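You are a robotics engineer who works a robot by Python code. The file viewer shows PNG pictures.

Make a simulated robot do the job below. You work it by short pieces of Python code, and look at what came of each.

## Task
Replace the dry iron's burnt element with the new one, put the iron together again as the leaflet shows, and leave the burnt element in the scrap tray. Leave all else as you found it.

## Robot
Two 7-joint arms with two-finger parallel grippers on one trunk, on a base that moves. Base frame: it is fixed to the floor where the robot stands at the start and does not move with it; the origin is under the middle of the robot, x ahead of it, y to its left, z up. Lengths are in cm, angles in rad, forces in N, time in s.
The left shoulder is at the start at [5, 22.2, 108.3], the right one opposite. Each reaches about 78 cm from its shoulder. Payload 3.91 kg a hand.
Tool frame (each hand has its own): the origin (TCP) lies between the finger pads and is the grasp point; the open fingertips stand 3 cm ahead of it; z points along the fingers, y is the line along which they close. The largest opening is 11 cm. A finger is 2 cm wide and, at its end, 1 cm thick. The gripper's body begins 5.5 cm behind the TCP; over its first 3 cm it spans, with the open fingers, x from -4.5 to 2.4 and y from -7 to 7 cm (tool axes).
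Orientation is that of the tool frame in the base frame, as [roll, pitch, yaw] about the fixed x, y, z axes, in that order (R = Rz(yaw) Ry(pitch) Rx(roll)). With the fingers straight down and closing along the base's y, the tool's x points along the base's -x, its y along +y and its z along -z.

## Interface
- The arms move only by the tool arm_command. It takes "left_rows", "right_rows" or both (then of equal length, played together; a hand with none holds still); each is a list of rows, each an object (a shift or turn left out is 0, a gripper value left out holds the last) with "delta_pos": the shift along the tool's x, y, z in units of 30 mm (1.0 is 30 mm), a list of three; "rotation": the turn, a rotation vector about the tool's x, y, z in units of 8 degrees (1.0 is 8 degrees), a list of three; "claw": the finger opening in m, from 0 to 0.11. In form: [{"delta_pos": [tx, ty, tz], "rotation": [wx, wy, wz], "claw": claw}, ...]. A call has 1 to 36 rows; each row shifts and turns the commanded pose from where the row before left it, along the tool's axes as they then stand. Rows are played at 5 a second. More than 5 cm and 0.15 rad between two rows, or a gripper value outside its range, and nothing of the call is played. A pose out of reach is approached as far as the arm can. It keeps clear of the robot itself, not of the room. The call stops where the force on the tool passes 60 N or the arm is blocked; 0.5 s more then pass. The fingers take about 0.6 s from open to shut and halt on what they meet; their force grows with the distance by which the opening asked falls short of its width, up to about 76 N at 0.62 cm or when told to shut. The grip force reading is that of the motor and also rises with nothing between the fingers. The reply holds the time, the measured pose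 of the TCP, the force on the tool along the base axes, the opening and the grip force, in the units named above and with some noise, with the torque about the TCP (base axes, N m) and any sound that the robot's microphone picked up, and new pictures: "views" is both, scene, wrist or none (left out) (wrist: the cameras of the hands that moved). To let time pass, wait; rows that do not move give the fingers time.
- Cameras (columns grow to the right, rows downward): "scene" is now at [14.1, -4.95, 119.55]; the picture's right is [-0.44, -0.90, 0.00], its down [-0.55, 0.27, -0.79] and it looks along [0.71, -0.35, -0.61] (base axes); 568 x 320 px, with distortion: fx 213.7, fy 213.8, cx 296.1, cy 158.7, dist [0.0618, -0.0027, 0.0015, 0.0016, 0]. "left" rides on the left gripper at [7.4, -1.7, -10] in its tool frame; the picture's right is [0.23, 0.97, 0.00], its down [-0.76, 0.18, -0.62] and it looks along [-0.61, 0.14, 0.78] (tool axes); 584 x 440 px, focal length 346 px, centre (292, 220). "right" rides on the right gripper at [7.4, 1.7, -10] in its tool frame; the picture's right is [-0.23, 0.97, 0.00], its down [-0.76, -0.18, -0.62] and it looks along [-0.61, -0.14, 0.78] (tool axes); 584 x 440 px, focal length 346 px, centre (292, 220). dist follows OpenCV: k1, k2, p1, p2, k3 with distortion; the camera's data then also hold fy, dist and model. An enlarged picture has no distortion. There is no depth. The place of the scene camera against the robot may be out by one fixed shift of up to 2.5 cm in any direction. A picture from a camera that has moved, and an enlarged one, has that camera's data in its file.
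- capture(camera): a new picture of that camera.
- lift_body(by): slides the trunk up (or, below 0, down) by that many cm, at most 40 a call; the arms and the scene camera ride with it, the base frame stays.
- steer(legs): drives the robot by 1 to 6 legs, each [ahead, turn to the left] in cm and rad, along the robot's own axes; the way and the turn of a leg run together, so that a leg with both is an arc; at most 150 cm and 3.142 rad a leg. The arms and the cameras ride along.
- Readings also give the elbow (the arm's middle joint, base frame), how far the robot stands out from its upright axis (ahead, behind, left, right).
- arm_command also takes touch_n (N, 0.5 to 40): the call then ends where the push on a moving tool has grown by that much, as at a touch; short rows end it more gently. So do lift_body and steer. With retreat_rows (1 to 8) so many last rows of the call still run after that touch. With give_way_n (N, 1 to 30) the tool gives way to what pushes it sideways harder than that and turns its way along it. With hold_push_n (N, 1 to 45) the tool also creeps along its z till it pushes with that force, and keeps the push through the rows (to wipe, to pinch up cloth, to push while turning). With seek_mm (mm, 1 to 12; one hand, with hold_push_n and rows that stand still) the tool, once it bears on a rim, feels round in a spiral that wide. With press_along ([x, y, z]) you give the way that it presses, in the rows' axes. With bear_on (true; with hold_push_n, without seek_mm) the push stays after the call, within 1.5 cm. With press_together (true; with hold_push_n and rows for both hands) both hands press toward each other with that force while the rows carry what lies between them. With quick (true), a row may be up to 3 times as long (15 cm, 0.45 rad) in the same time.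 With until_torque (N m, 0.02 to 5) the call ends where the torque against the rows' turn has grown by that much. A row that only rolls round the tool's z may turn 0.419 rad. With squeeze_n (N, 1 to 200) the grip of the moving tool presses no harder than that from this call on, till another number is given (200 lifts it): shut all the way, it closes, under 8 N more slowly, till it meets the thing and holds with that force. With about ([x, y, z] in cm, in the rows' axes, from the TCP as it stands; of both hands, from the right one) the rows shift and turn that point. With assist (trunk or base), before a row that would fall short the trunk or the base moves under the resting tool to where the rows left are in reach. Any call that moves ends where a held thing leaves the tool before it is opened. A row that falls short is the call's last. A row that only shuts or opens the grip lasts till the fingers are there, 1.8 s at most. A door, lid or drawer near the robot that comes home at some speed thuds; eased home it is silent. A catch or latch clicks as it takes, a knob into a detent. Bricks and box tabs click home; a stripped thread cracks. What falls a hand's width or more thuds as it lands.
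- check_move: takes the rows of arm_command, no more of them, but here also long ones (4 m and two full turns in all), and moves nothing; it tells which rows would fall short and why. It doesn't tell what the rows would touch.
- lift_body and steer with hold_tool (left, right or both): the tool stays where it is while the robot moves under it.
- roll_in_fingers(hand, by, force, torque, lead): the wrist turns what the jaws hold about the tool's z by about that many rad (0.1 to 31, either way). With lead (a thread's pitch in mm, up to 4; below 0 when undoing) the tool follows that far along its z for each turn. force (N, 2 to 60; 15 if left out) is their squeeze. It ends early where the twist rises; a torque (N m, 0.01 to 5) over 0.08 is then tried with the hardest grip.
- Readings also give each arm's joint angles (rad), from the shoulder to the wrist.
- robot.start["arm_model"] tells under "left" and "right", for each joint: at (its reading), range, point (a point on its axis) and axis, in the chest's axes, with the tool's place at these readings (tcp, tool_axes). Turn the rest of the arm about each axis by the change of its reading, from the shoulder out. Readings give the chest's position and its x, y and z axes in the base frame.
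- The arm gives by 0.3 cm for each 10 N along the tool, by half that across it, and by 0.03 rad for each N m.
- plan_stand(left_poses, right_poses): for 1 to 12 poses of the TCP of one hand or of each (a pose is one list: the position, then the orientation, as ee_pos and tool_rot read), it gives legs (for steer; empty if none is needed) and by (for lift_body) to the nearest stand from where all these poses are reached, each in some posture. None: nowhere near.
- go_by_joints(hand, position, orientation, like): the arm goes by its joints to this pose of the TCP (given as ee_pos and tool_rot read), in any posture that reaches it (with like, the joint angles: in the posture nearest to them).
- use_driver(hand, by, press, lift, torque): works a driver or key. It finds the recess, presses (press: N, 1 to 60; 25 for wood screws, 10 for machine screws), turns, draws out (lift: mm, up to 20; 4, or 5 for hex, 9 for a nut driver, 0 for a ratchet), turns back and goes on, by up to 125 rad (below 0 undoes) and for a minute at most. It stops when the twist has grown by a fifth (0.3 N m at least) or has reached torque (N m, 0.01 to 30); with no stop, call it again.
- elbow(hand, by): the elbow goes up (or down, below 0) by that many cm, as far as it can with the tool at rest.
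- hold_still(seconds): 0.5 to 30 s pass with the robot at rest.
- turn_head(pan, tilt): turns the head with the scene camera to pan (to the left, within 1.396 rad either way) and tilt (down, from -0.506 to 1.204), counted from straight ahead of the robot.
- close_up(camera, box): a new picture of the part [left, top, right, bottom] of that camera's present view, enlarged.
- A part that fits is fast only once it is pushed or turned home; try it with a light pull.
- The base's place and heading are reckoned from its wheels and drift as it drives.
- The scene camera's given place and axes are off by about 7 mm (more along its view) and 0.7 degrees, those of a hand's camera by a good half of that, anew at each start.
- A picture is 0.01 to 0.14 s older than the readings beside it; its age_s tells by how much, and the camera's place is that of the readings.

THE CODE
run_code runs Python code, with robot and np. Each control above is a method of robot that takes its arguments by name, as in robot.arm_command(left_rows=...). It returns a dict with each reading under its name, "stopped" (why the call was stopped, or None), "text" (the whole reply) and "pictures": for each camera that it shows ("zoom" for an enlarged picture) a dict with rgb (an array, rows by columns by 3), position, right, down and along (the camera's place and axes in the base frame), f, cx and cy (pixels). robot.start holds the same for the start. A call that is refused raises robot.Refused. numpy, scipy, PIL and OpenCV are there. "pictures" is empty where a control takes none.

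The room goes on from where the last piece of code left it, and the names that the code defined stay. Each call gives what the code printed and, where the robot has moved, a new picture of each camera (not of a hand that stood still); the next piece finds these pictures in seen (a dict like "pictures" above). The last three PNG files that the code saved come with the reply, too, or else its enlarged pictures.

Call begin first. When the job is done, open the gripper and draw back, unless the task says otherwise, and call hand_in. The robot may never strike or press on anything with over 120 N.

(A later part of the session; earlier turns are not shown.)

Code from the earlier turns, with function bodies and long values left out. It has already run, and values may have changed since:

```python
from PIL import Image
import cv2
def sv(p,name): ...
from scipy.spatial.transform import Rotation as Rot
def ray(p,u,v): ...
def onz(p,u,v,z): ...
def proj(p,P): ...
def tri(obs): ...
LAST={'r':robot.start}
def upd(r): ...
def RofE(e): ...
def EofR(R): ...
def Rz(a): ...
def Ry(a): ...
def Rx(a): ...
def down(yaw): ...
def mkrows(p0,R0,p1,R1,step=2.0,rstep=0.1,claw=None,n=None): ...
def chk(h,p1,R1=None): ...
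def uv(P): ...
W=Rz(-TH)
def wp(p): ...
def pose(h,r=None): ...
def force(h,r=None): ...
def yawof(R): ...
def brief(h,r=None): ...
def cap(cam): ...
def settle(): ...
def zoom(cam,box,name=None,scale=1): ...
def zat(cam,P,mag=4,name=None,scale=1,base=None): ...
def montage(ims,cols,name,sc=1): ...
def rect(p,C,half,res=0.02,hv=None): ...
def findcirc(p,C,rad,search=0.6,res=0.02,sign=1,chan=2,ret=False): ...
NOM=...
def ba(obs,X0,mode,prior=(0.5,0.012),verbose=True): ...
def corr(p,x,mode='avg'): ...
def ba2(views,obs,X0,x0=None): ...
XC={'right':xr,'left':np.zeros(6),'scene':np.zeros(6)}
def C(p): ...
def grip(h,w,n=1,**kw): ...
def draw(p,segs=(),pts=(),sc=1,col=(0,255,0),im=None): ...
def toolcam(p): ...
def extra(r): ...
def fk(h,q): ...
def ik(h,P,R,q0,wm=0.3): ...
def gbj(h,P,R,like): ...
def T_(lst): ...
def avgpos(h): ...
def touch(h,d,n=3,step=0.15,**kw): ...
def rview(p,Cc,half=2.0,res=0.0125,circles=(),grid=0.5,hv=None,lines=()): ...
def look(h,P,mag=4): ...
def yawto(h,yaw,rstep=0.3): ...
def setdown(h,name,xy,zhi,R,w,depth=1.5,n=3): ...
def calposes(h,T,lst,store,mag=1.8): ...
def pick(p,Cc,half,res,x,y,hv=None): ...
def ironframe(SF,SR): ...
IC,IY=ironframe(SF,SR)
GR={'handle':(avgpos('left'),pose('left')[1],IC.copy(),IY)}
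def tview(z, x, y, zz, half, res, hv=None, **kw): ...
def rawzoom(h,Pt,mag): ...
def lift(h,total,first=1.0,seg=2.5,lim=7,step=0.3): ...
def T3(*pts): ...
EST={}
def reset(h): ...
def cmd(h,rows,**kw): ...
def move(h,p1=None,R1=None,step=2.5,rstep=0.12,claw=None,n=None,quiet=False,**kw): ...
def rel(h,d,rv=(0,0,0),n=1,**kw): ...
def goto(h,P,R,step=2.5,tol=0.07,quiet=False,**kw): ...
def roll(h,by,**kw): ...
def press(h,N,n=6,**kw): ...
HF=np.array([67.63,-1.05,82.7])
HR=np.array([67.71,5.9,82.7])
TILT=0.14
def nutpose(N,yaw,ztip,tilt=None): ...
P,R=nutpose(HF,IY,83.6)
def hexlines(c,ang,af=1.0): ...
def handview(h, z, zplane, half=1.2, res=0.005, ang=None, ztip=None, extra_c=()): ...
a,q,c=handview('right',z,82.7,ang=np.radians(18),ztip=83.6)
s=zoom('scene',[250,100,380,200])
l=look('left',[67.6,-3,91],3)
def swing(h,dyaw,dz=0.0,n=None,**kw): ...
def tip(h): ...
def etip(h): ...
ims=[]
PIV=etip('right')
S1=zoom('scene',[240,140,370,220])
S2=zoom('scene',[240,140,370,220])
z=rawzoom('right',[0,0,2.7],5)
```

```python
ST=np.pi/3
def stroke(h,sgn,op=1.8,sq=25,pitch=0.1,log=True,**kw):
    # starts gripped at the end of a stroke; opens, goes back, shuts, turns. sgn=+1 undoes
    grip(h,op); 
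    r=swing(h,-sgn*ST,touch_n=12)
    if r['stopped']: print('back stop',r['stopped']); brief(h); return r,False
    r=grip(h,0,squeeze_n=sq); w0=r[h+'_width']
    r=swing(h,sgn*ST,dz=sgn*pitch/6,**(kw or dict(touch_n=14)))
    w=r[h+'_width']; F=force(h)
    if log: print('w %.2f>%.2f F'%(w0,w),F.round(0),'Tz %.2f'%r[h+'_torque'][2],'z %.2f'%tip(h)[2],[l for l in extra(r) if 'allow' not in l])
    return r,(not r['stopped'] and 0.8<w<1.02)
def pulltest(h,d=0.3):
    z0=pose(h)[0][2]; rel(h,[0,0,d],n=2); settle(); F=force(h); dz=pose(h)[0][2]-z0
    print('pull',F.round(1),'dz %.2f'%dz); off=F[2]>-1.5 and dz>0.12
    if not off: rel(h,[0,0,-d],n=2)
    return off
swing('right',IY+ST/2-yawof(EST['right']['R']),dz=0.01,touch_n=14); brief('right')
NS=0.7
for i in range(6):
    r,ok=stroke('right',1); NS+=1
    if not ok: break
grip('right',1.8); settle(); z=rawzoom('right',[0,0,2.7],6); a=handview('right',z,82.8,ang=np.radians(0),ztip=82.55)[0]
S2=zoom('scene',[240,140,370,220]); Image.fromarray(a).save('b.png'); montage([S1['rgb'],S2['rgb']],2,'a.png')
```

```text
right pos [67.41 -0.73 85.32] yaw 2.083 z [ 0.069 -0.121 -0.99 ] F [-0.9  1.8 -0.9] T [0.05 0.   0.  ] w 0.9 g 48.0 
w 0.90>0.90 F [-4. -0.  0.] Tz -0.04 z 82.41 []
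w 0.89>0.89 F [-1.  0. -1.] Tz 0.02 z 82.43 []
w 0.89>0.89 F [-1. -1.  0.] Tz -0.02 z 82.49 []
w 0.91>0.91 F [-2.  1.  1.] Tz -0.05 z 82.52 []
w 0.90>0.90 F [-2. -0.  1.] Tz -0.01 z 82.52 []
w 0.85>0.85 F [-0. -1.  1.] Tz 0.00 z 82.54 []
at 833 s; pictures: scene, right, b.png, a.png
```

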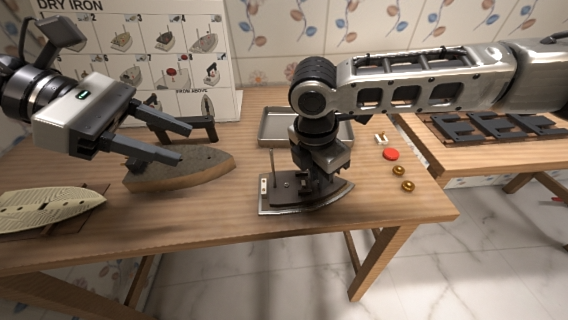

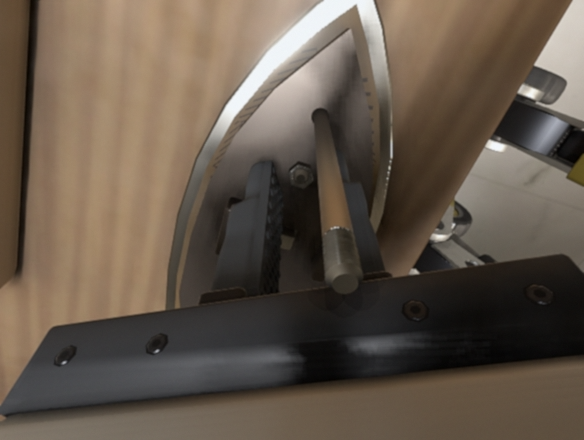

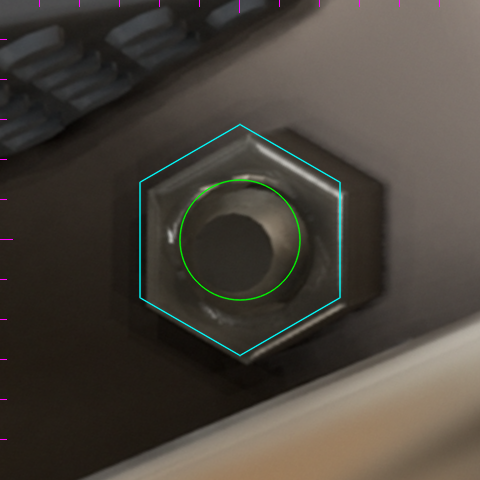

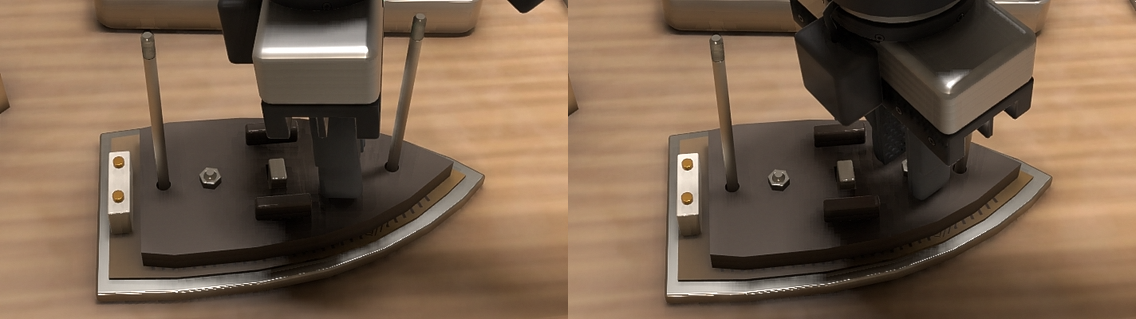

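```python
off=False
for i in range(21):
    r,ok=stroke('right',1); NS+=1
    if not ok: break
    if i%3==2 and NS>11:
        off=pulltest('right')
        if off: break
print(NS,off); settle(); z=rawzoom('right',[0,0,2.7],5); S2=zoom('scene',[240,140,370,220]); montage([z['rgb'],S2['rgb']],2,'a.png')
```

```text
w 0.89>0.88 F [ 0.  1. -3.] Tz -0.01 z 82.50 []
w 0.91>0.90 F [2. 1. 0.] Tz -0.02 z 82.45 []
w 0.91>0.91 F [-0.  0.  0.] Tz -0.02 z 82.45 []
w 0.89>0.89 F [4. 3. 1.] Tz 0.01 z 82.42 []
w 0.87>0.87 F [-0.  2.  2.] Tz 0.00 z 82.52 []
w 0.89>0.89 F [-0.  2. -0.] Tz -0.01 z 82.36 []
pull [ -0.    1.2 -11.1] dz 0.00
w 0.92>0.92 F [-2.  1.  0.] Tz 0.02 z 82.41 []
w 0.89>0.89 F [2. 0. 0.] Tz 0.02 z 82.47 []
w 0.89>0.89 F [-1.  2.  3.] Tz -0.02 z 82.52 []
pull [ 0.9  3.7 -7.3] dz 0.00
w 0.92>0.92 F [-2. -0.  0.] Tz -0.02 z 82.53 []
w 0.90>0.90 F [ 0. -3.  2.] Tz 0.00 z 82.45 []
w 0.90>0.90 F [-1. -1. -0.] Tz -0.01 z 82.48 []
pull [-0.2  1.1 -8.2] dz 0.00
w 0.92>0.92 F [-0.  0.  0.] Tz -0.03 z 82.41 []
w 0.89>0.89 F [1. 1. 2.] Tz -0.03 z 82.55 []
w 0.87>0.88 F [ 2. -0. -0.] Tz 0.00 z 82.45 []
pull [ 3.1  1.2 -6. ] dz 0.01
w 0.90>0.90 F [-1.  0.  3.] Tz 0.02 z 82.49 []
w 0.89>0.89 F [ 1.  1. -2.] Tz -0.01 z 82.41 []
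w 0.88>0.88 F [-1. -0.  3.] Tz 0.00 z 82.59 []
pull [ 0.1 -0.3 -0.1] dz 0.09
w 0.90>0.90 F [ 1. -0.  1.] Tz 0.02 z 82.54 []
w 0.93>0.92 F [ 0. -0.  0.] Tz 0.01 z 82.40 []
w 0.91>0.91 F [ 3. -1. -1.] Tz 0.00 z 82.43 []
pull [-0.1 -0.1  0.3] dz 0.39
27.7 True
at 967 s; pictures: scene, right, a.png
```

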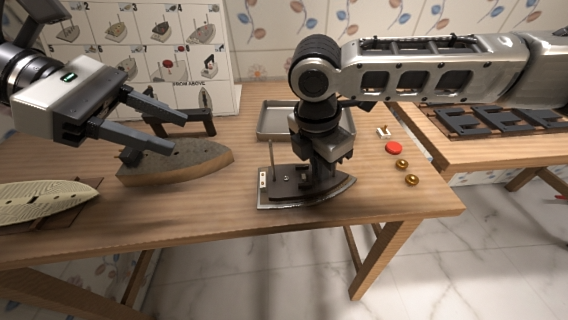

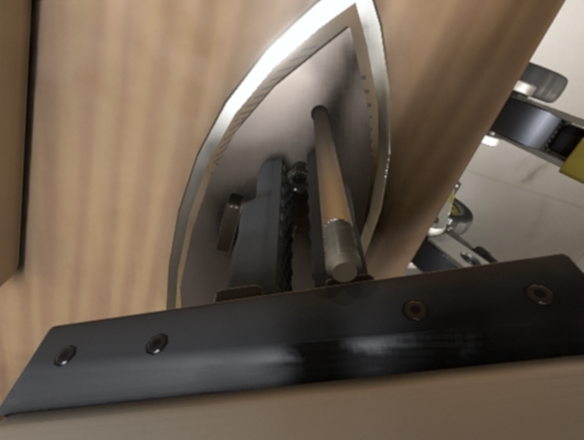

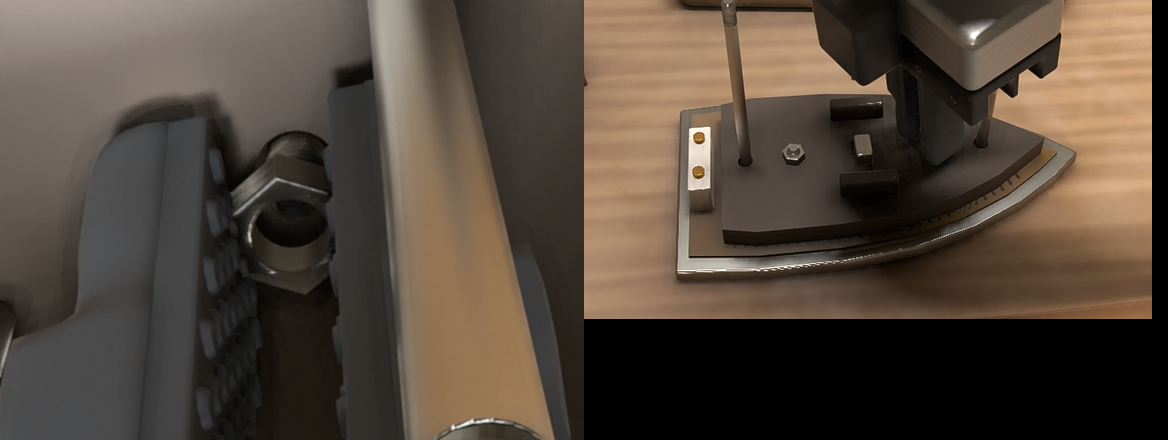

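```python
print(LAST['r']['trunk travel left (down, up)'],LAST['r']['right_joint angles'])
rel('right',[0,0,1.0],n=4,touch_n=8); swing('right',IY-yawof(EST['right']['R']),touch_n=8); brief('right')
z1=rawzoom('right',[0,0,2.7],6)
P,R=nutpose(HF+[0,0.8,0],IY,97); goto('right',P,R,step=1.5)
P,R=nutpose([64,-14.5],1.57,97); goto('right',P,R,quiet=True)
P,R=nutpose([64,-14.5],1.57,84); goto('right',P,R,quiet=True)
P,R=nutpose([64,-14.5],1.57,80.9)
if setdown('right','hexF',P[:2],P[2],R,1.8,depth=1.2):
    print(tip('right'))
    rel('right',[0,0,1.5],n=4); settle(); z=rawzoom('right',[0,0,4.2],6); a=handview('right',z,80.5,ang=np.radians(30))[0]
    montage([cv2.resize(z1['rgb'],(637,480)),a],2,'a.png')
```

```text
[-31.9, 16.4] [1.511, 0.463, -1.599, 1.796, 1.415, -1.634, -0.764]
right pos [67.68 -0.75 86.59] yaw 1.553 z [-0.007 -0.137 -0.99 ] F [-0.2 -0.3  0.2] T [ 0.    0.02 -0.04] w 0.91 g 42.8 
right pos [67.59  0.29 99.98] yaw 1.557 z [-0.005 -0.137 -0.99 ] F [0.3 0.1 0.2] T [0.05 0.03 0.  ] w 0.91 g 42.9 
right pos [ 64.13 -14.11  83.92] yaw 1.567 z [-0.003 -0.138 -0.99 ] F [-0.3  0.5  0. ] T [-0.04  0.   -0.01] w 0.91 g 42.7 
right pos [ 63.93 -13.95  83.08] yaw 1.567 z [-0.003 -0.138 -0.99 ] F [-0.6 -0.2 -0.7] T [-0.    0.03  0.03] w 0.91 g 43.0 STOP:stopped in row 14 (right hand): the force on the tool changed by as much as was asked; the commanded pose now lies on the row's line, as far along as the tool got
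hexF [ 63.938 -13.873  83.141]
right pos [ 63.94 -13.95  83.08] yaw 1.567 z [-0.003 -0.138 -0.99 ] F [-0.1 -0.1  0.4] T [ 0.   -0.01 -0.02] w 1.76 g 0.1 
[ 63.93  -14.36   80.109]
at 982 s; pictures: scene, right, a.png
```

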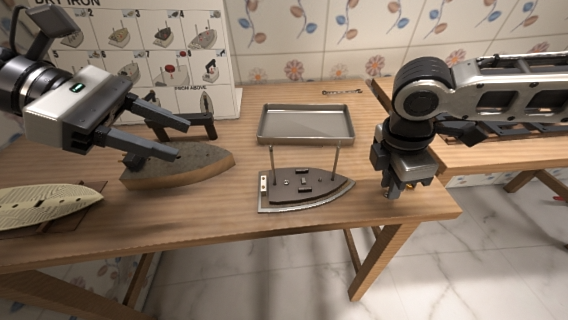

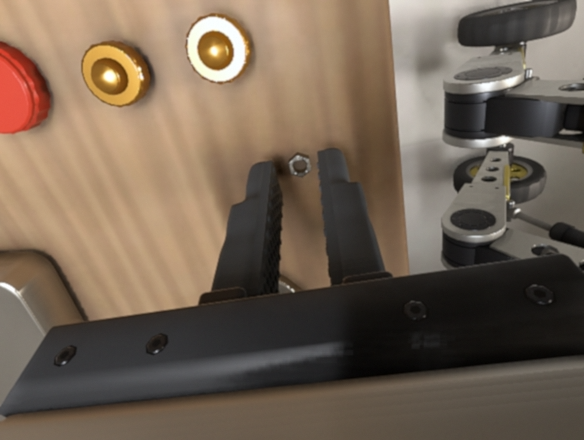

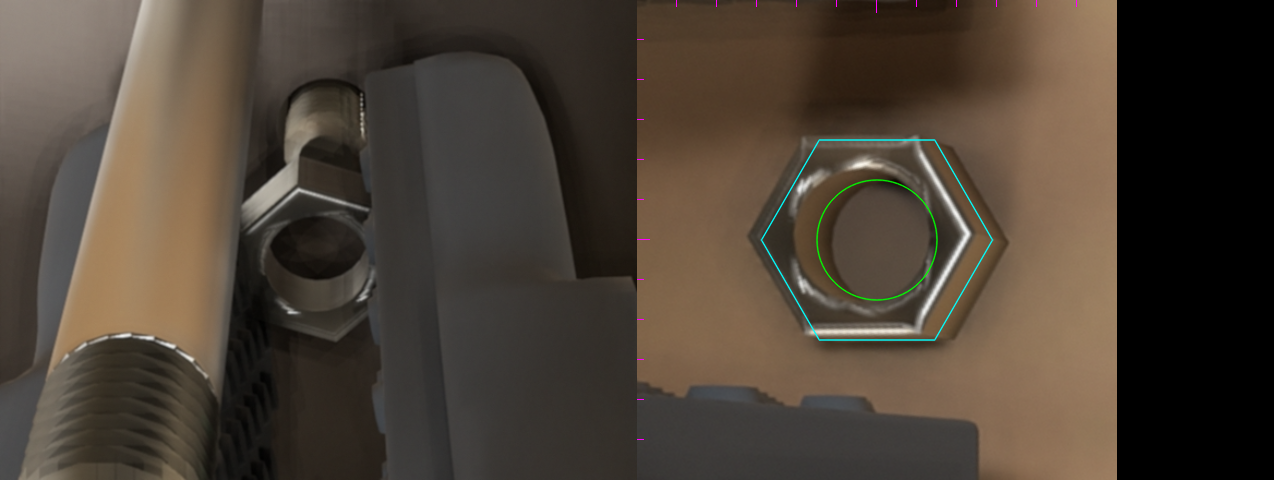

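```python
rel('right',[0,0,10],n=5); goto('right',[64,-26,102],down(1.57),quiet=True)
move('left',[66,22,103],down(1.57),claw=1.9,quiet=True)
yawto('left',3.1); yawto('left',IY+np.pi); brief('left'); print(LAST['r']['left_joint angles'])
TR=0.165; YR=IY+np.pi
P,R=nutpose(HR,YR,97,TR); print(chk('left',P,R))
goto('left',P+[0,-1.0,0],R)
P,R=nutpose(HR,YR,86,TR); goto('left',P,R,step=1,touch_n=4)
P,R=nutpose(HR,YR,83.6,TR); goto('left',P,R,step=0.5,touch_n=4); settle(); print(LAST['r']['left_joint angles'])
z=rawzoom('left',[0,0,3.8],6)
a,q,c=handview('left',z,82.7,ang=np.radians(10),ztip=83.6)
Image.fromarray(a).save('a.png')
```

```text
left pos [ 65.89  21.67 102.98] yaw -1.585 z [ 0.004 -0.    -1.   ] F [-0.3  0.2  0.2] T [-0.02  0.01 -0.05] w 1.98 g 0.1 
[2.293, 0.614, -2.019, 1.833, -1.012, 1.447, 2.625]
every row is in reach
left pos [ 67.53   4.37 100.16] yaw -1.583 z [ 0.001  0.16  -0.987] F [ 0.7 -0.6 -0.1] T [-0.   -0.02 -0.01] w 1.98 g 0.0 
left pos [67.77  5.48 88.76] yaw -1.584 z [ 0.003  0.16  -0.987] F [-0.7 -0.3  0.5] T [-0.01 -0.    0.  ] w 1.98 g 0.1 
left pos [67.62  5.46 86.67] yaw -1.584 z [ 0.003  0.16  -0.987] F [-0.8  0.4  0.3] T [ 0.   -0.01 -0.01] w 1.98 g 0.1 
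[1.937, -0.054, -2.129, 1.445, -1.127, 1.244, 2.868]
at 1001 s; pictures: scene, right, left, a.png
```

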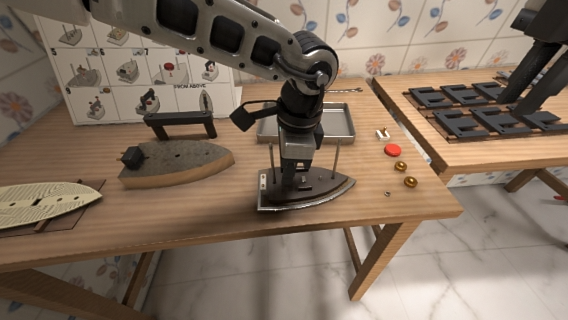

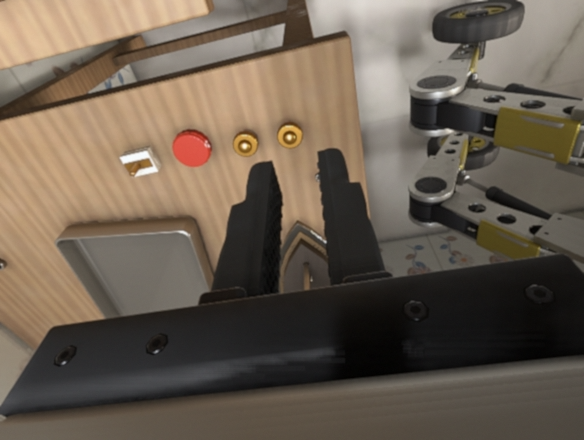

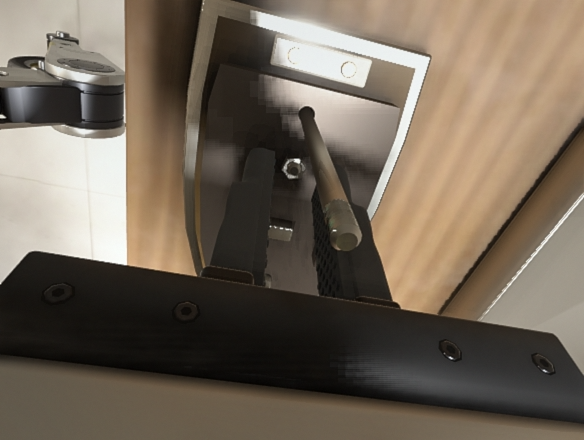

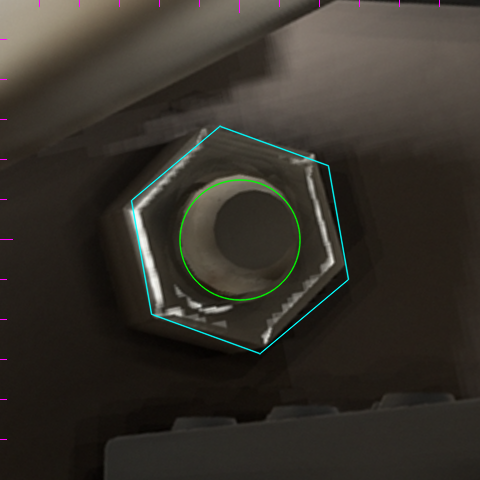

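```python
HRl=etip('left')+[0.02,0.03,0]; print(HRl)
P,R=nutpose(HR+[0,-1,0],YR,98,TR); goto('left',P,R,step=1.5,quiet=True)
move('left',[64,24,104],down(YR),quiet=True); yawto('left',3.6)
q0=np.array(LAST['r']['left_joint angles']); print(q0)
qa=q0.copy(); qa[5]=0.3; qb=qa.copy(); qb[4]+=np.pi; qb[5]=-0.3; qb[6]-=np.pi; qc=q0.copy(); qc[4]+=np.pi; qc[5]*=-1; qc[6]-=np.pi
for q in (q0,qa,(qa+qb)/2,qb,qc):
    P,R,pts=fk('left',q); print(q.round(2),P.round(1),R[:,2].round(2),pts[5].round(0))
```

```text
[67.715  5.938 83.621]
[ 2.206  0.747 -1.841  1.913 -1.084  1.59   1.58 ]
[ 2.21  0.75 -1.84  1.91 -1.08  1.59  1.58] [ 64.1  24.  104. ] [ 0.  0. -1.] [ 64.  24. 123.]
[ 2.21  0.75 -1.84  1.91 -1.08  0.3   1.58] [ 71.9   7.5 117.7] [ 0.41 -0.87 -0.28] [ 64.  24. 123.]
[ 2.21  0.75 -1.84  1.91  0.49  0.    0.01] [ 72.2   6.8 123.4] [ 0.43 -0.9   0.02] [ 64.  24. 123.]
[ 2.21  0.75 -1.84  1.91  2.06 -0.3  -1.56] [ 71.9   7.5 117.7] [ 0.41 -0.87 -0.28] [ 64.  24. 123.]
[ 2.21  0.75 -1.84  1.91  2.06 -1.59 -1.56] [ 64.1  24.  104. ] [ 0.  0. -1.] [ 64.  24. 123.]
at 1006 s; pictures: scene, left
```

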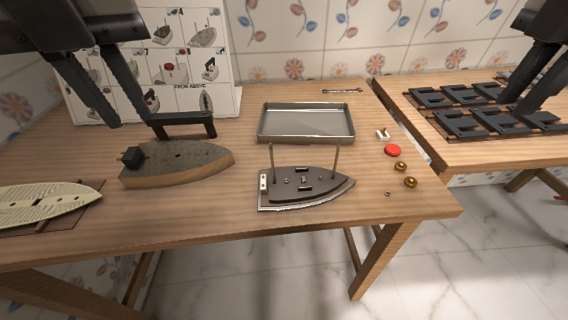

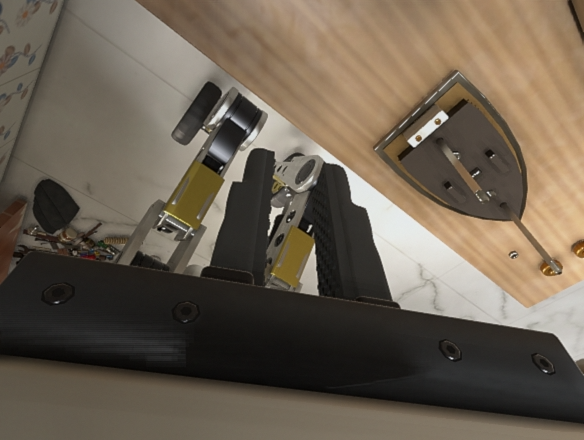

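```python
def gbj(h,P,R,like):
    r=upd(robot.go_by_joints(hand=h,position=[float(x) for x in W.T@np.array(P,float)],orientation=[float(x) for x in EofR(W.T@R)],like=[float(x) for x in like])); reset(h); brief(h); print(r[h+'_joint angles'],extra(r)); return r
def flip(h):
    q0=np.array(LAST['r'][h+'_joint angles']); s5=-np.sign(q0[4]); s7=-np.sign(q0[6])
    qa=q0.copy(); qa[5]=0.45*np.sign(q0[5]); qb=qa.copy(); qb[4]+=s5*np.pi; qb[5]*=-1; qb[6]+=s7*np.pi; qc=qb.copy(); qc[5]=-q0[5]
    for q in (qa,qb,qc):
        P,R,_=fk(h,q); gbj(h,P,Rot.from_matrix(R).as_matrix(),q)
flip('left')
```

```text
left pos [ 71.5    8.35 115.19] yaw -2.693 z [ 0.393 -0.818 -0.42 ] F [ 0.5 -0.2  0.2] T [ 0.02 -0.   -0.02] w 1.98 g 0.1 
[2.18, 0.749, -1.806, 1.909, -1.117, 0.469, 1.599] []
left pos [ 71.45   8.34 115.14] yaw -2.691 z [ 0.393 -0.818 -0.419] F [-0.6 -0.7 -0.6] T [-0.01  0.03 -0.01] w 1.98 g 0.0 
[2.115, 0.759, -1.728, 1.915, 1.943, -0.513, -1.485] []
left pos [ 64.17  24.07 104.02] yaw -2.685 z [-0.001  0.    -1.   ] F [0.1 0.6 0. ] T [-0.02  0.01  0.  ] w 1.98 g 0.1 
[2.192, 0.752, -1.824, 1.915, 2.051, -1.597, -1.555] []
at 1015 s; pictures: scene
```

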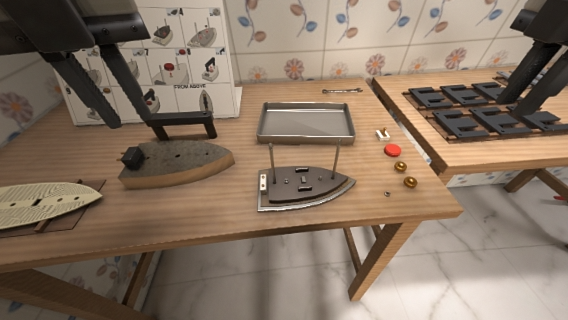

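```python
yawto('left',YR)
HR=np.array([67.72,5.93,82.7])
P,R=nutpose(HR,YR,97,TR); goto('left',P+[0,-1.0,0],R)
P,R=nutpose(HR,YR,86,TR); goto('left',P,R,step=1,touch_n=4,quiet=True)
P,R=nutpose(HR,YR,83.6,TR); goto('left',P,R,step=0.5,touch_n=4); settle(); print(LAST['r']['left_joint angles'])
z=rawzoom('left',[0,0,3.8],6)
a,q,c=handview('left',z,82.7,ang=np.radians(14),ztip=83.6)
Image.fromarray(a).save('a.png')
```

```text
left pos [ 67.57   4.34 100.01] yaw -1.588 z [ 0.003  0.165 -0.986] F [ 0.   0.4 -0.7] T [-0.01  0.02  0.  ] w 1.98 g 0.0 
left pos [67.68  5.46 86.53] yaw -1.588 z [ 0.003  0.165 -0.986] F [-0.   0.1  0.6] T [-0.01 -0.    0.02] w 1.98 g 0.1 
[1.913, -0.045, -2.105, 1.443, 1.979, -1.267, -0.267]
at 1026 s; pictures: scene, left, a.png
```

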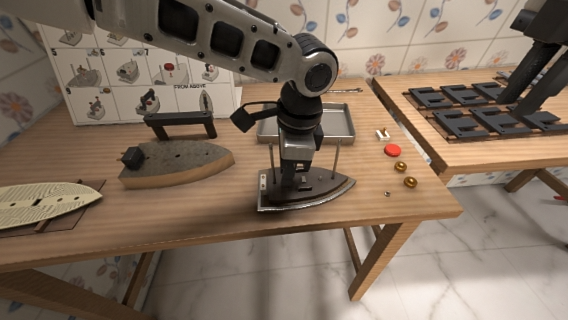

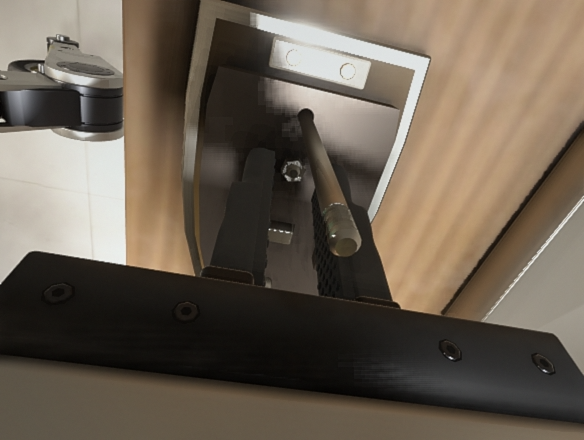

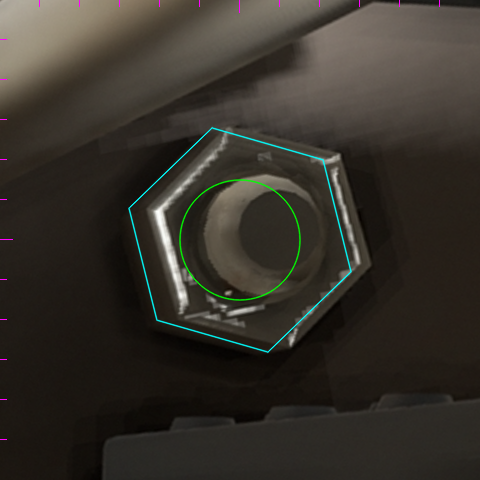

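```python
rel('left',[0.02,-0.09,0],n=2); print(etip('left'))
r=touch('left',[0,0,-1.6],3,0.07); print(tip('left'),etip('left'))
rel('left',[0,0,0.14],n=2); settle(); brief('left')
ims=[]
for d in (0.52,-1.04):
    r=swing('left',d,touch_n=4); settle(); brief('left'); print(tip('left'),r['stopped'])
    z=rawzoom('left',[0,0,2.7],6); ims.append(handview('left',z,82.7,ang=np.radians(14),ztip=82.45)[0]); ims.append(cv2.resize(cap('left')['rgb'],(637,480)))
    if r['stopped']: break
Image.fromarray(np.vstack([np.hstack(ims[i:i+2]) for i in range(0,len(ims),2)])).save('a.png')
```

```text
[67.73   5.861 83.595]
left pos [67.73  5.48 85.31] yaw -1.588 z [ 0.003  0.165 -0.986] F [-0.1  0.7  0.5] T [ 0.01  0.02 -0.01] w 1.98 g 0.0 STOP:stopped in row 20 (left hand): the force on the tool changed by as much as was asked; the commanded pose now lies on the row's line, as far along as the tool got
[67.745  5.972 82.351] [67.724  5.826 82.329]
left pos [67.81  5.41 85.35] yaw -1.588 z [ 0.003  0.165 -0.986] F [ 0.2 -0.1 -0.2] T [-0.01  0.   -0.01] w 1.98 g 0.0 
left pos [67.98  5.39 85.48] yaw -1.066 z [-0.078  0.143 -0.987] F [-0.1 -0.2 -0.3] T [ 0.02 -0.    0.  ] w 1.98 g 0.0 
[67.748  5.824 82.52 ] None
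left pos [67.46  5.51 85.36] yaw -2.108 z [ 0.085  0.143 -0.986] F [0.3 0.1 0.3] T [-0.    0.03  0.01] w 1.98 g 0.0 
[67.717  5.943 82.402] None
at 1036 s; pictures: scene, left, a.png
```

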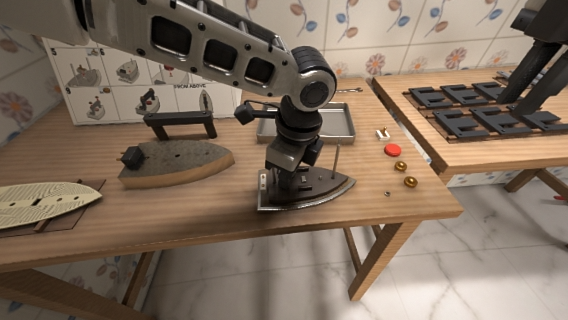

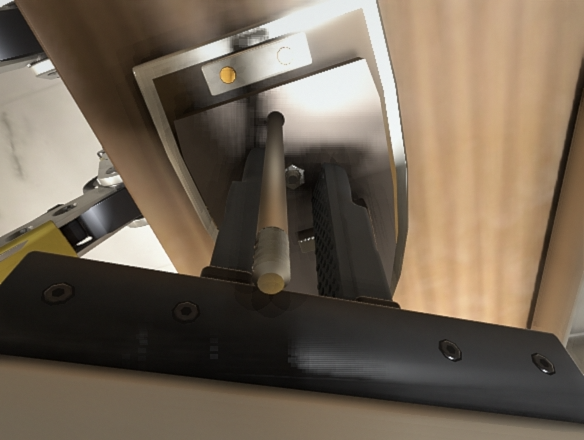

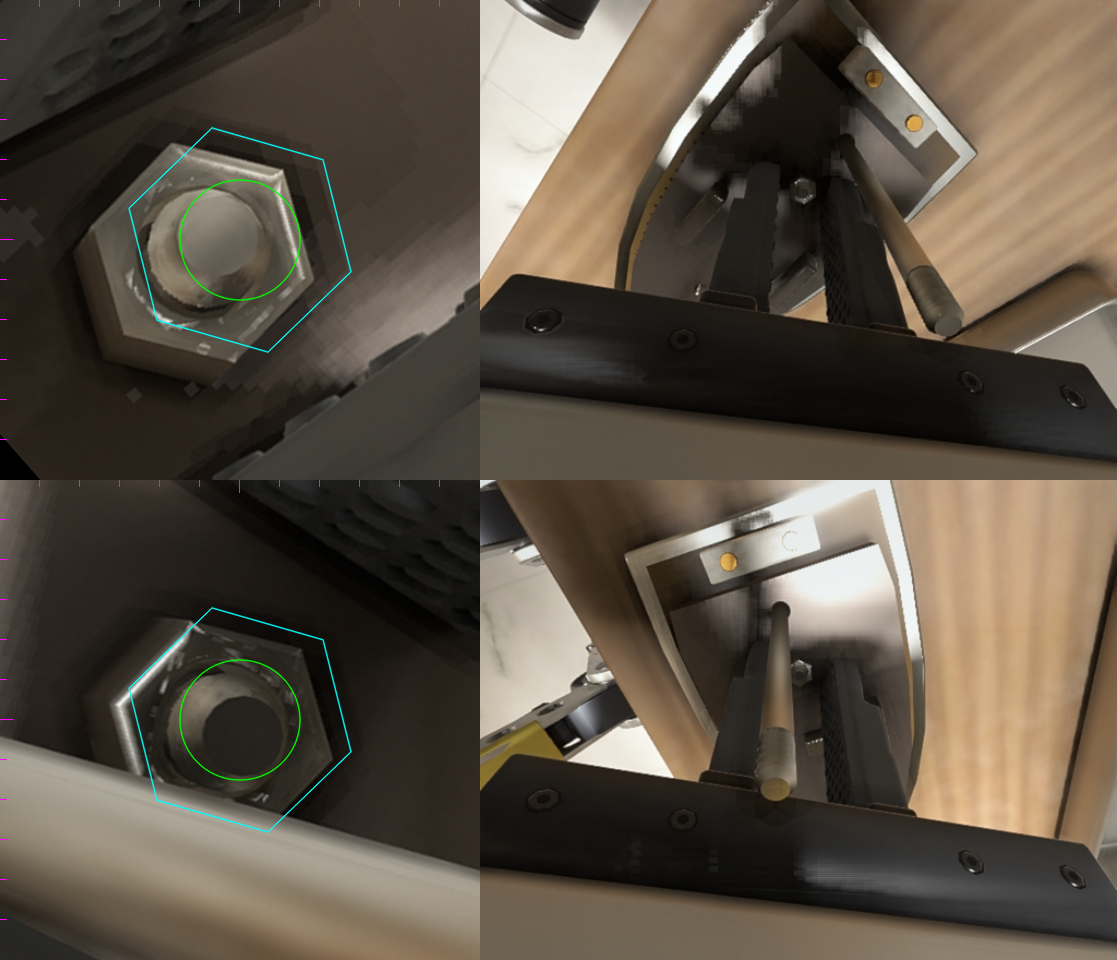

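```python
def dyaw(h,y): return (y-yawof(EST[h]['R'])+np.pi)%(2*np.pi)-np.pi
swing('left',dyaw('left',np.radians(254)),touch_n=4)
cmd('left',[{'rotation':[0,0.02/np.radians(8),0]}],about=[0,0,3])
rel('left',[-0.05,0.11,0.02],n=2); brief('left')
grip('left',0,squeeze_n=25); settle(); brief('left')
r=swing('left',0.2,n=4,until_torque=0.3); brief('left')
r=swing('left',dyaw('left',YR+ST/2),dz=0.01,touch_n=14); brief('left')
NS=0.75
for i in range(6):
    r,ok=stroke('left',1); NS+=1
    if not ok: break
grip('left',1.8); settle(); z=rawzoom('left',[0,0,2.7],6); a=handview('left',z,82.8,ang=np.radians(0),ztip=82.45)[0]
S2=zoom('scene',[240,140,370,220]); montage([cv2.resize(S2['rgb'],(855,480)),a],2,'a.png')
```

```text
left pos [67.68  5.46 85.43] yaw -1.851 z [ 0.048  0.177 -0.983] F [-0.2 -0.2  0.2] T [-0.02 -0.02  0.02] w 1.98 g 0.1 
left pos [67.66  5.46 85.45] yaw -1.850 z [ 0.048  0.177 -0.983] F [-0.6 -0.4  0.4] T [ 0.01 -0.02  0.05] w 0.87 g 30.4 
left pos [67.73  5.44 85.43] yaw -1.651 z [ 0.017  0.182 -0.983] F [ 2.9 -0.1  3.9] T [ 0.01 -0.06 -0.06] w 0.87 g 30.6 
left pos [67.91  5.37 85.61] yaw -1.060 z [-0.087  0.165 -0.982] F [ 1.3 -0.   4.2] T [ 0.03 -0.01  0.02] w 0.87 g 30.4 
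w 0.89>0.89 F [-0. -3. -0.] Tz 0.02 z 82.49 []
w 0.86>0.86 F [-0.  1.  3.] Tz 0.02 z 82.49 []
w 0.89>0.89 F [ 0. -0.  2.] Tz 0.00 z 82.56 []
w 0.88>0.88 F [-2.  1.  3.] Tz -0.01 z 82.51 []
w 0.87>0.87 F [-4.  0.  2.] Tz -0.02 z 82.42 []
w 0.91>0.91 F [-5.  2.  6.] Tz 0.04 z 82.58 []
at 1079 s; pictures: scene, left, a.png
```

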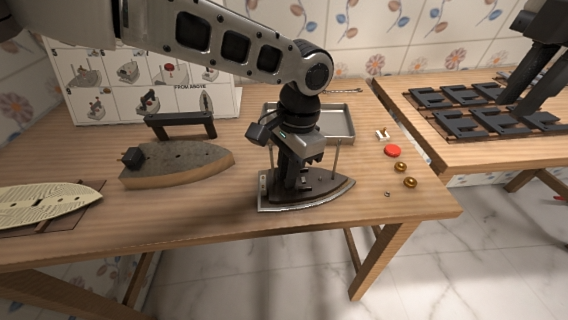

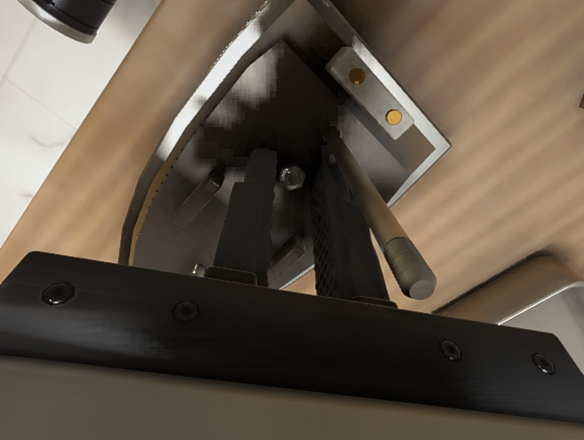

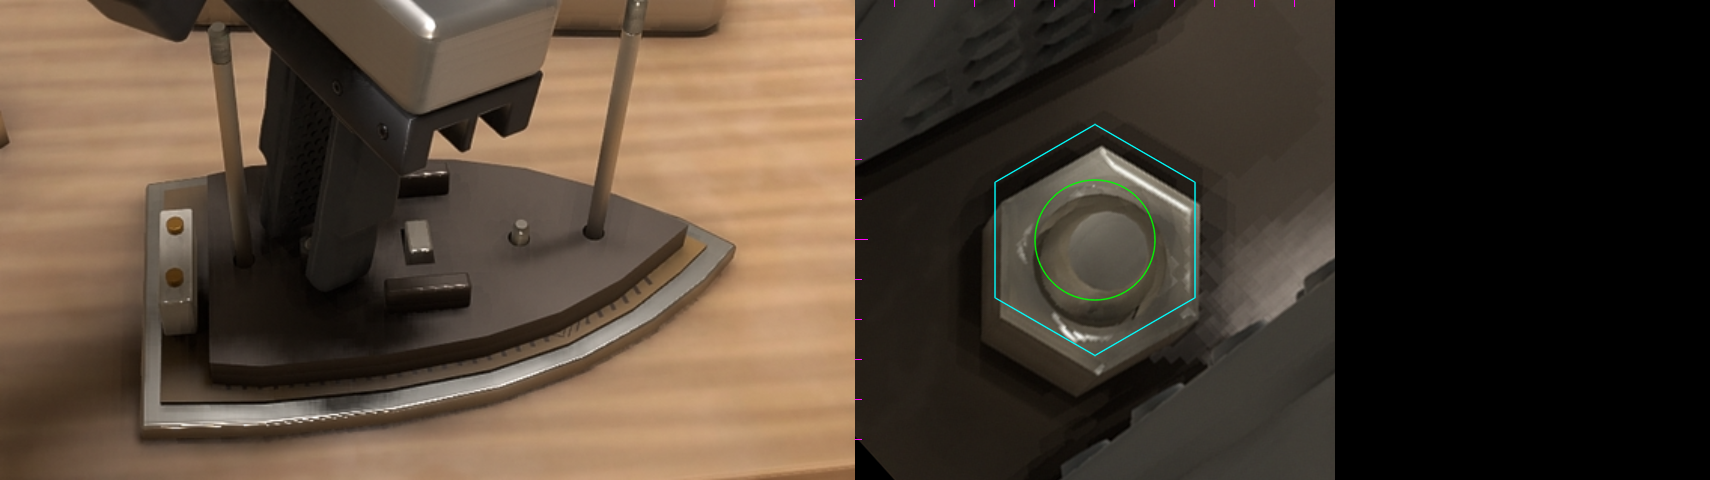

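```python
rel('left',[-0.06,0,0.08],n=2)
off=False
for i in range(21):
    r,ok=stroke('left',1); NS+=1
    if not ok: break
    if force('left')[2]>2.5: rel('left',[0,0,0.05])
    if NS>23.5:
        off=pulltest('left')
        if off: break
print(NS,off); settle(); z=rawzoom('left',[0,0,2.7],5); S2=zoom('scene',[240,140,370,220]); montage([z['rgb'],S2['rgb']],2,'a.png')
```

```text
w 0.89>0.89 F [-1. -3.  0.] Tz 0.04 z 82.48 []
w 0.91>0.91 F [-0.  0.  3.] Tz 0.01 z 82.55 []
w 0.91>0.91 F [-1. -3. -0.] Tz 0.00 z 82.57 []
w 0.89>0.89 F [-0. -1. -0.] Tz -0.03 z 82.62 []
w 0.90>0.90 F [0. 0. 3.] Tz 0.00 z 82.70 []
w 0.88>0.88 F [-0. -2.  0.] Tz -0.04 z 82.69 []
w 0.86>0.86 F [ 1. -3.  1.] Tz -0.02 z 82.73 []
w 0.87>0.87 F [-0.  0.  0.] Tz 0.02 z 82.71 []
w 0.90>0.90 F [-2.  3.  1.] Tz 0.00 z 82.63 []
w 0.90>0.90 F [-1.  2.  2.] Tz 0.02 z 82.70 []
w 0.90>0.90 F [ 3. -3.  1.] Tz 0.01 z 82.72 []
w 0.88>0.88 F [ 1.  1. -0.] Tz 0.01 z 82.76 []
w 0.91>0.91 F [-1. -3. -0.] Tz 0.01 z 82.66 []
w 0.87>0.87 F [-0.  0.  2.] Tz -0.02 z 82.73 []
w 0.90>0.89 F [ 0. -0.  2.] Tz -0.01 z 82.67 []
w 0.88>0.88 F [-1. -4. -1.] Tz -0.01 z 82.58 []
w 0.87>0.86 F [ 3. -0. -1.] Tz -0.04 z 82.78 []
pull [ 2.5 -0.9 -4.1] dz 0.00
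w 0.87>0.87 F [0. 1. 2.] Tz 0.01 z 82.64 []
pull [ 0.1 -0.1 -0.4] dz 0.37
24.75 True
at 1188 s; pictures: scene, left, a.png
```

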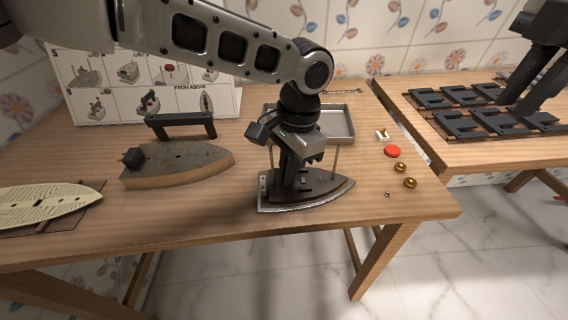

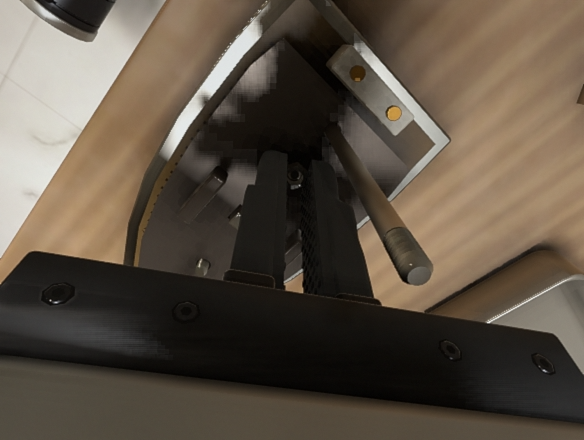

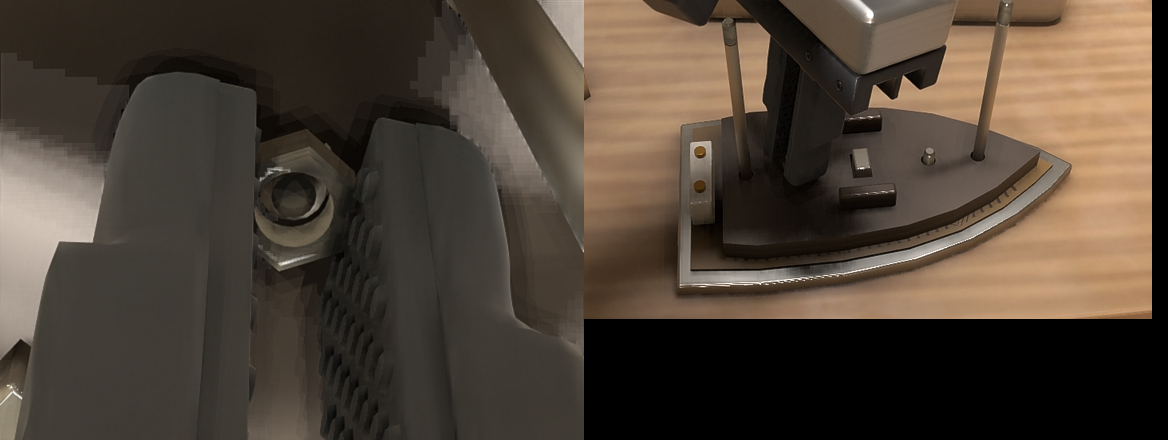

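```python
rel('left',[0,0,1.0],n=4,touch_n=8); swing('left',dyaw('left',YR),touch_n=8); brief('left')
TR=0.185
P,R=nutpose(HR+[0,-0.8,0],YR,97,TR); goto('left',P,R,step=1.5)
P,R=nutpose([63.5,18],4.71,97,TR); goto('left',P,R,quiet=True)
P,R=nutpose([63.5,18],4.71,84,TR); goto('left',P,R,quiet=True,step=1.5)
P,R=nutpose([63.5,18],4.71,80.9,TR)
if setdown('left','hexR',P[:2],P[2],R,1.8,depth=1.2):
    print(tip('left'))
    rel('left',[0,0,1.5],n=4); settle(); z=rawzoom('left',[0,0,4.2],6); a=handview('left',z,80.5,ang=np.radians(30))[0]
    Image.fromarray(a).save('a.png')
```

```text
left pos [67.54  5.4  86.87] yaw -1.588 z [ 0.002  0.183 -0.983] F [-0.4  0.  -0.4] T [ 0.   -0.03  0.02] w 0.87 g 43.0 
left pos [ 67.82   4.69 100.  ] yaw -1.582 z [ 0.     0.183 -0.983] F [0.3 0.6 0.7] T [-0.02  0.01  0.  ] w 0.87 g 43.0 
left pos [63.51 17.38 83.8 ] yaw -1.573 z [-0.     0.18  -0.984] F [-0.2  0.4 -0.3] T [-0.01 -0.02  0.02] w 0.87 g 42.3 
left pos [63.62 17.44 83.18] yaw -1.573 z [ 0.001  0.18  -0.984] F [-0.2  0.1  0.1] T [-0.01  0.03 -0.03] w 0.87 g 42.9 STOP:stopped in row 13 (left hand): the force on the tool changed by as much as was asked; the commanded pose now lies on the row's line, as far along as the tool got
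hexR [63.544 17.383 83.151]
left pos [63.61 17.45 83.18] yaw -1.573 z [ 0.001  0.18  -0.984] F [0.3 0.2 0.2] T [ 0.01  0.   -0.02] w 1.82 g 0.2 
[63.615 17.993 80.229]
at 1204 s; pictures: scene, left, a.png
```

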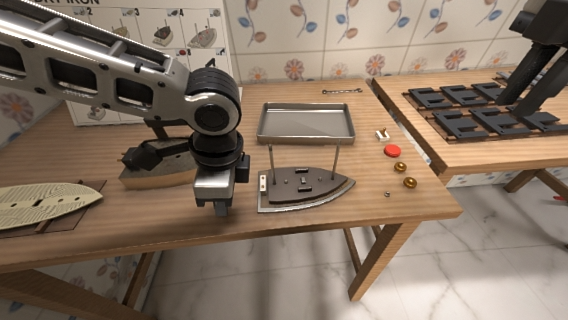

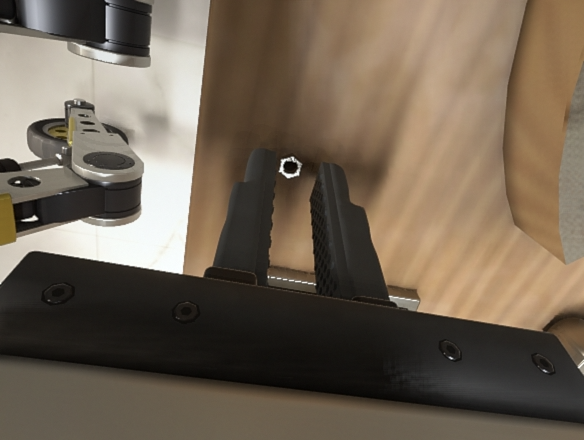

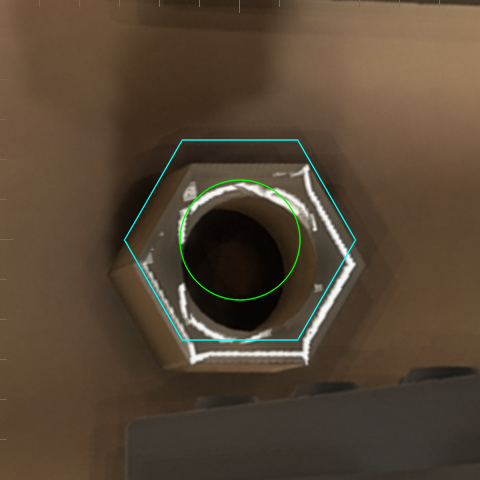

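```python
rel('left',[0,0,14],n=6)
goto('left',[67.68,2.45,100],down(YR),claw=7.2,quiet=True)
goto('left',[67.68,2.45,87.3],down(YR),step=1.2,touch_n=5); settle()
z=rawzoom('left',[0,0,4],1.8)
def box(c,hu,hv,ang=0): 
    Q=Rz(ang)[:2,:2]; return [tuple(np.array(c[:2])+Q@np.array(d)) for d in [(hu,hv),(hu,-hv),(-hu,-hv),(-hu,hv),(hu,hv)]]
def hview(h,z,zplane,half,res,hv=None,ztip=None,fn=None):
    a,q,c=handview(h,z,zplane,0.5,0.1,ztip=ztip); ang=yawof(z['tR'])-np.pi/2
    circ,lines=fn(c,ang) if fn else ([(c,0.3)],[])
    return rview(q,c,half,res,hv=hv,circles=circ,lines=lines,grid=0.5),q,c
a,q,c=hview('left',z,83.4,3.6,0.0125,hv=7,ztip=84.3,fn=lambda c,an:([(c,0.1)],[box(c,2.8,1.3,an),box(c,2.2,1.3,an)]))
Image.fromarray(a).save('a.png')
```

```text
left pos [67.7   2.39 87.53] yaw -1.588 z [-0.002 -0.001 -1.   ] F [-0.3  0.4 -0.7] T [ 0.   -0.01 -0.02] w 7.24 g 0.0
at 1215 s; pictures: scene, left, a.png
```

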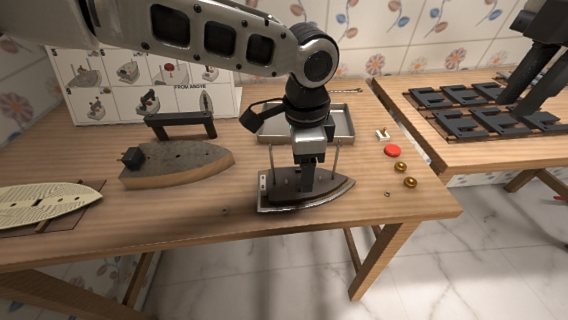

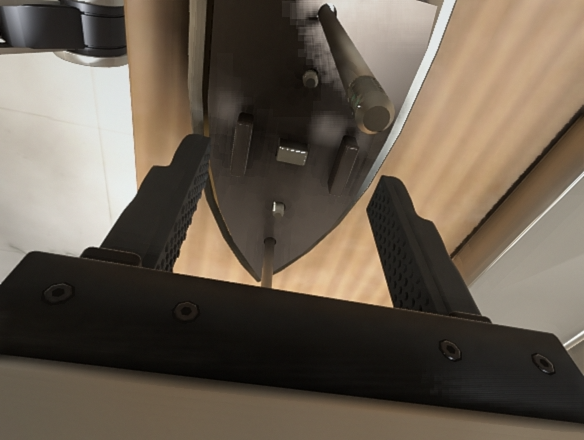

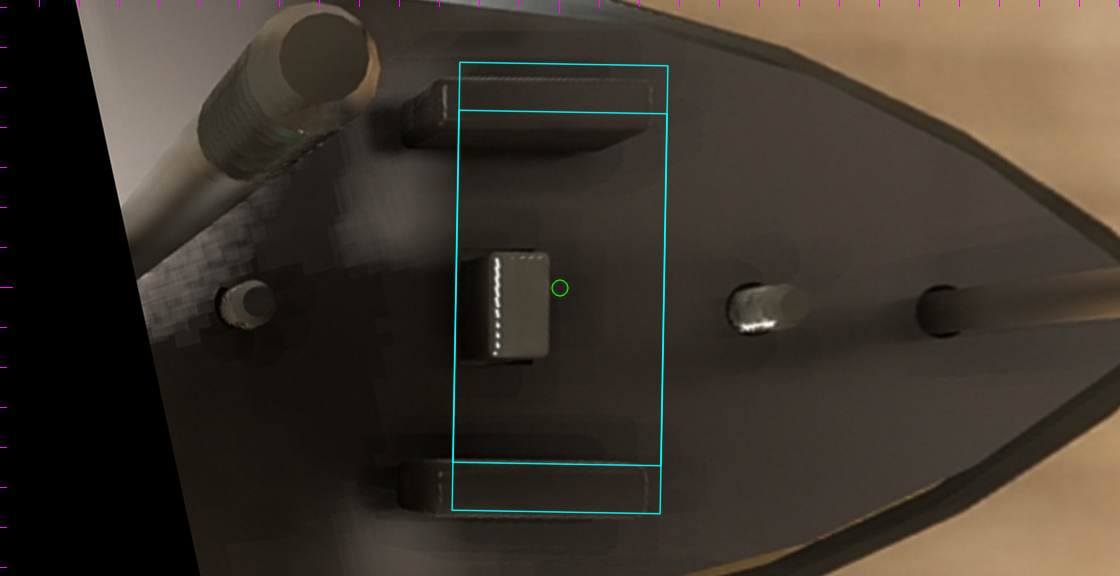

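```python
rel('left',[-0.12,0.08,0],[0,0,0.007],n=2)
r=touch('left',[0,0,-2.5],3,0.12); print(tip('left'))
rel('left',[0,0,0.15],n=1)
grip('left',0,squeeze_n=200); settle(); brief('left')
GR['plate']=(avgpos('left'),pose('left')[1]); PLg=cap('left'); PLz=rawzoom('left',[3,0,3],2.5)
for d in (0.4,0.4,0.6,1.0):
    r=rel('left',[0,0,d],n=4,touch_n=18); settle(); brief('left'); print(extra(r)[1:])
    if r['stopped']: break
zoom('scene',[240,130,380,220],'a.png',1.5)
```

```text
left pos [67.57  2.51 85.33] yaw -1.579 z [-0.001 -0.002 -1.   ] F [-0.3  0.5  1.2] T [ 0.04 -0.    0.  ] w 7.24 g 0.0 STOP:stopped in row 21 (left hand): the force on the tool changed by as much as was asked; the commanded pose now lies on the row's line, as far along as the tool got
[67.564  2.504 82.33 ]
left pos [67.57  2.82 85.41] yaw -1.579 z [-0.007 -0.003 -1.   ] F [0.1 0.4 0.4] T [-0.19 -0.17  0.05] w 5.55 g 75.7 
left pos [67.78  2.63 85.27] yaw -1.579 z [-0.005 -0.003 -1.   ] F [-0.3  0.  -6.8] T [-0.01  0.06  0.02] w 5.55 g 76.2 
[]
left pos [67.63  2.52 85.82] yaw -1.580 z [-0.004 -0.001 -1.   ] F [ 0.   0.3 -8.8] T [0.   0.01 0.02] w 5.55 g 76.5 
[]
left pos [67.69  2.74 86.67] yaw -1.580 z [-0.004 -0.003 -1.   ] F [-0.7 -0.1 -8.8] T [-0.02  0.    0.02] w 5.55 g 76.2 
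[]
left pos [67.74  2.64 87.61] yaw -1.578 z [-0.004 -0.003 -1.   ] F [-0.9  0.  -8.9] T [0.01 0.   0.05] w 5.55 g 76.6 
[]
at 1229 s; pictures: scene, left, a.png
```

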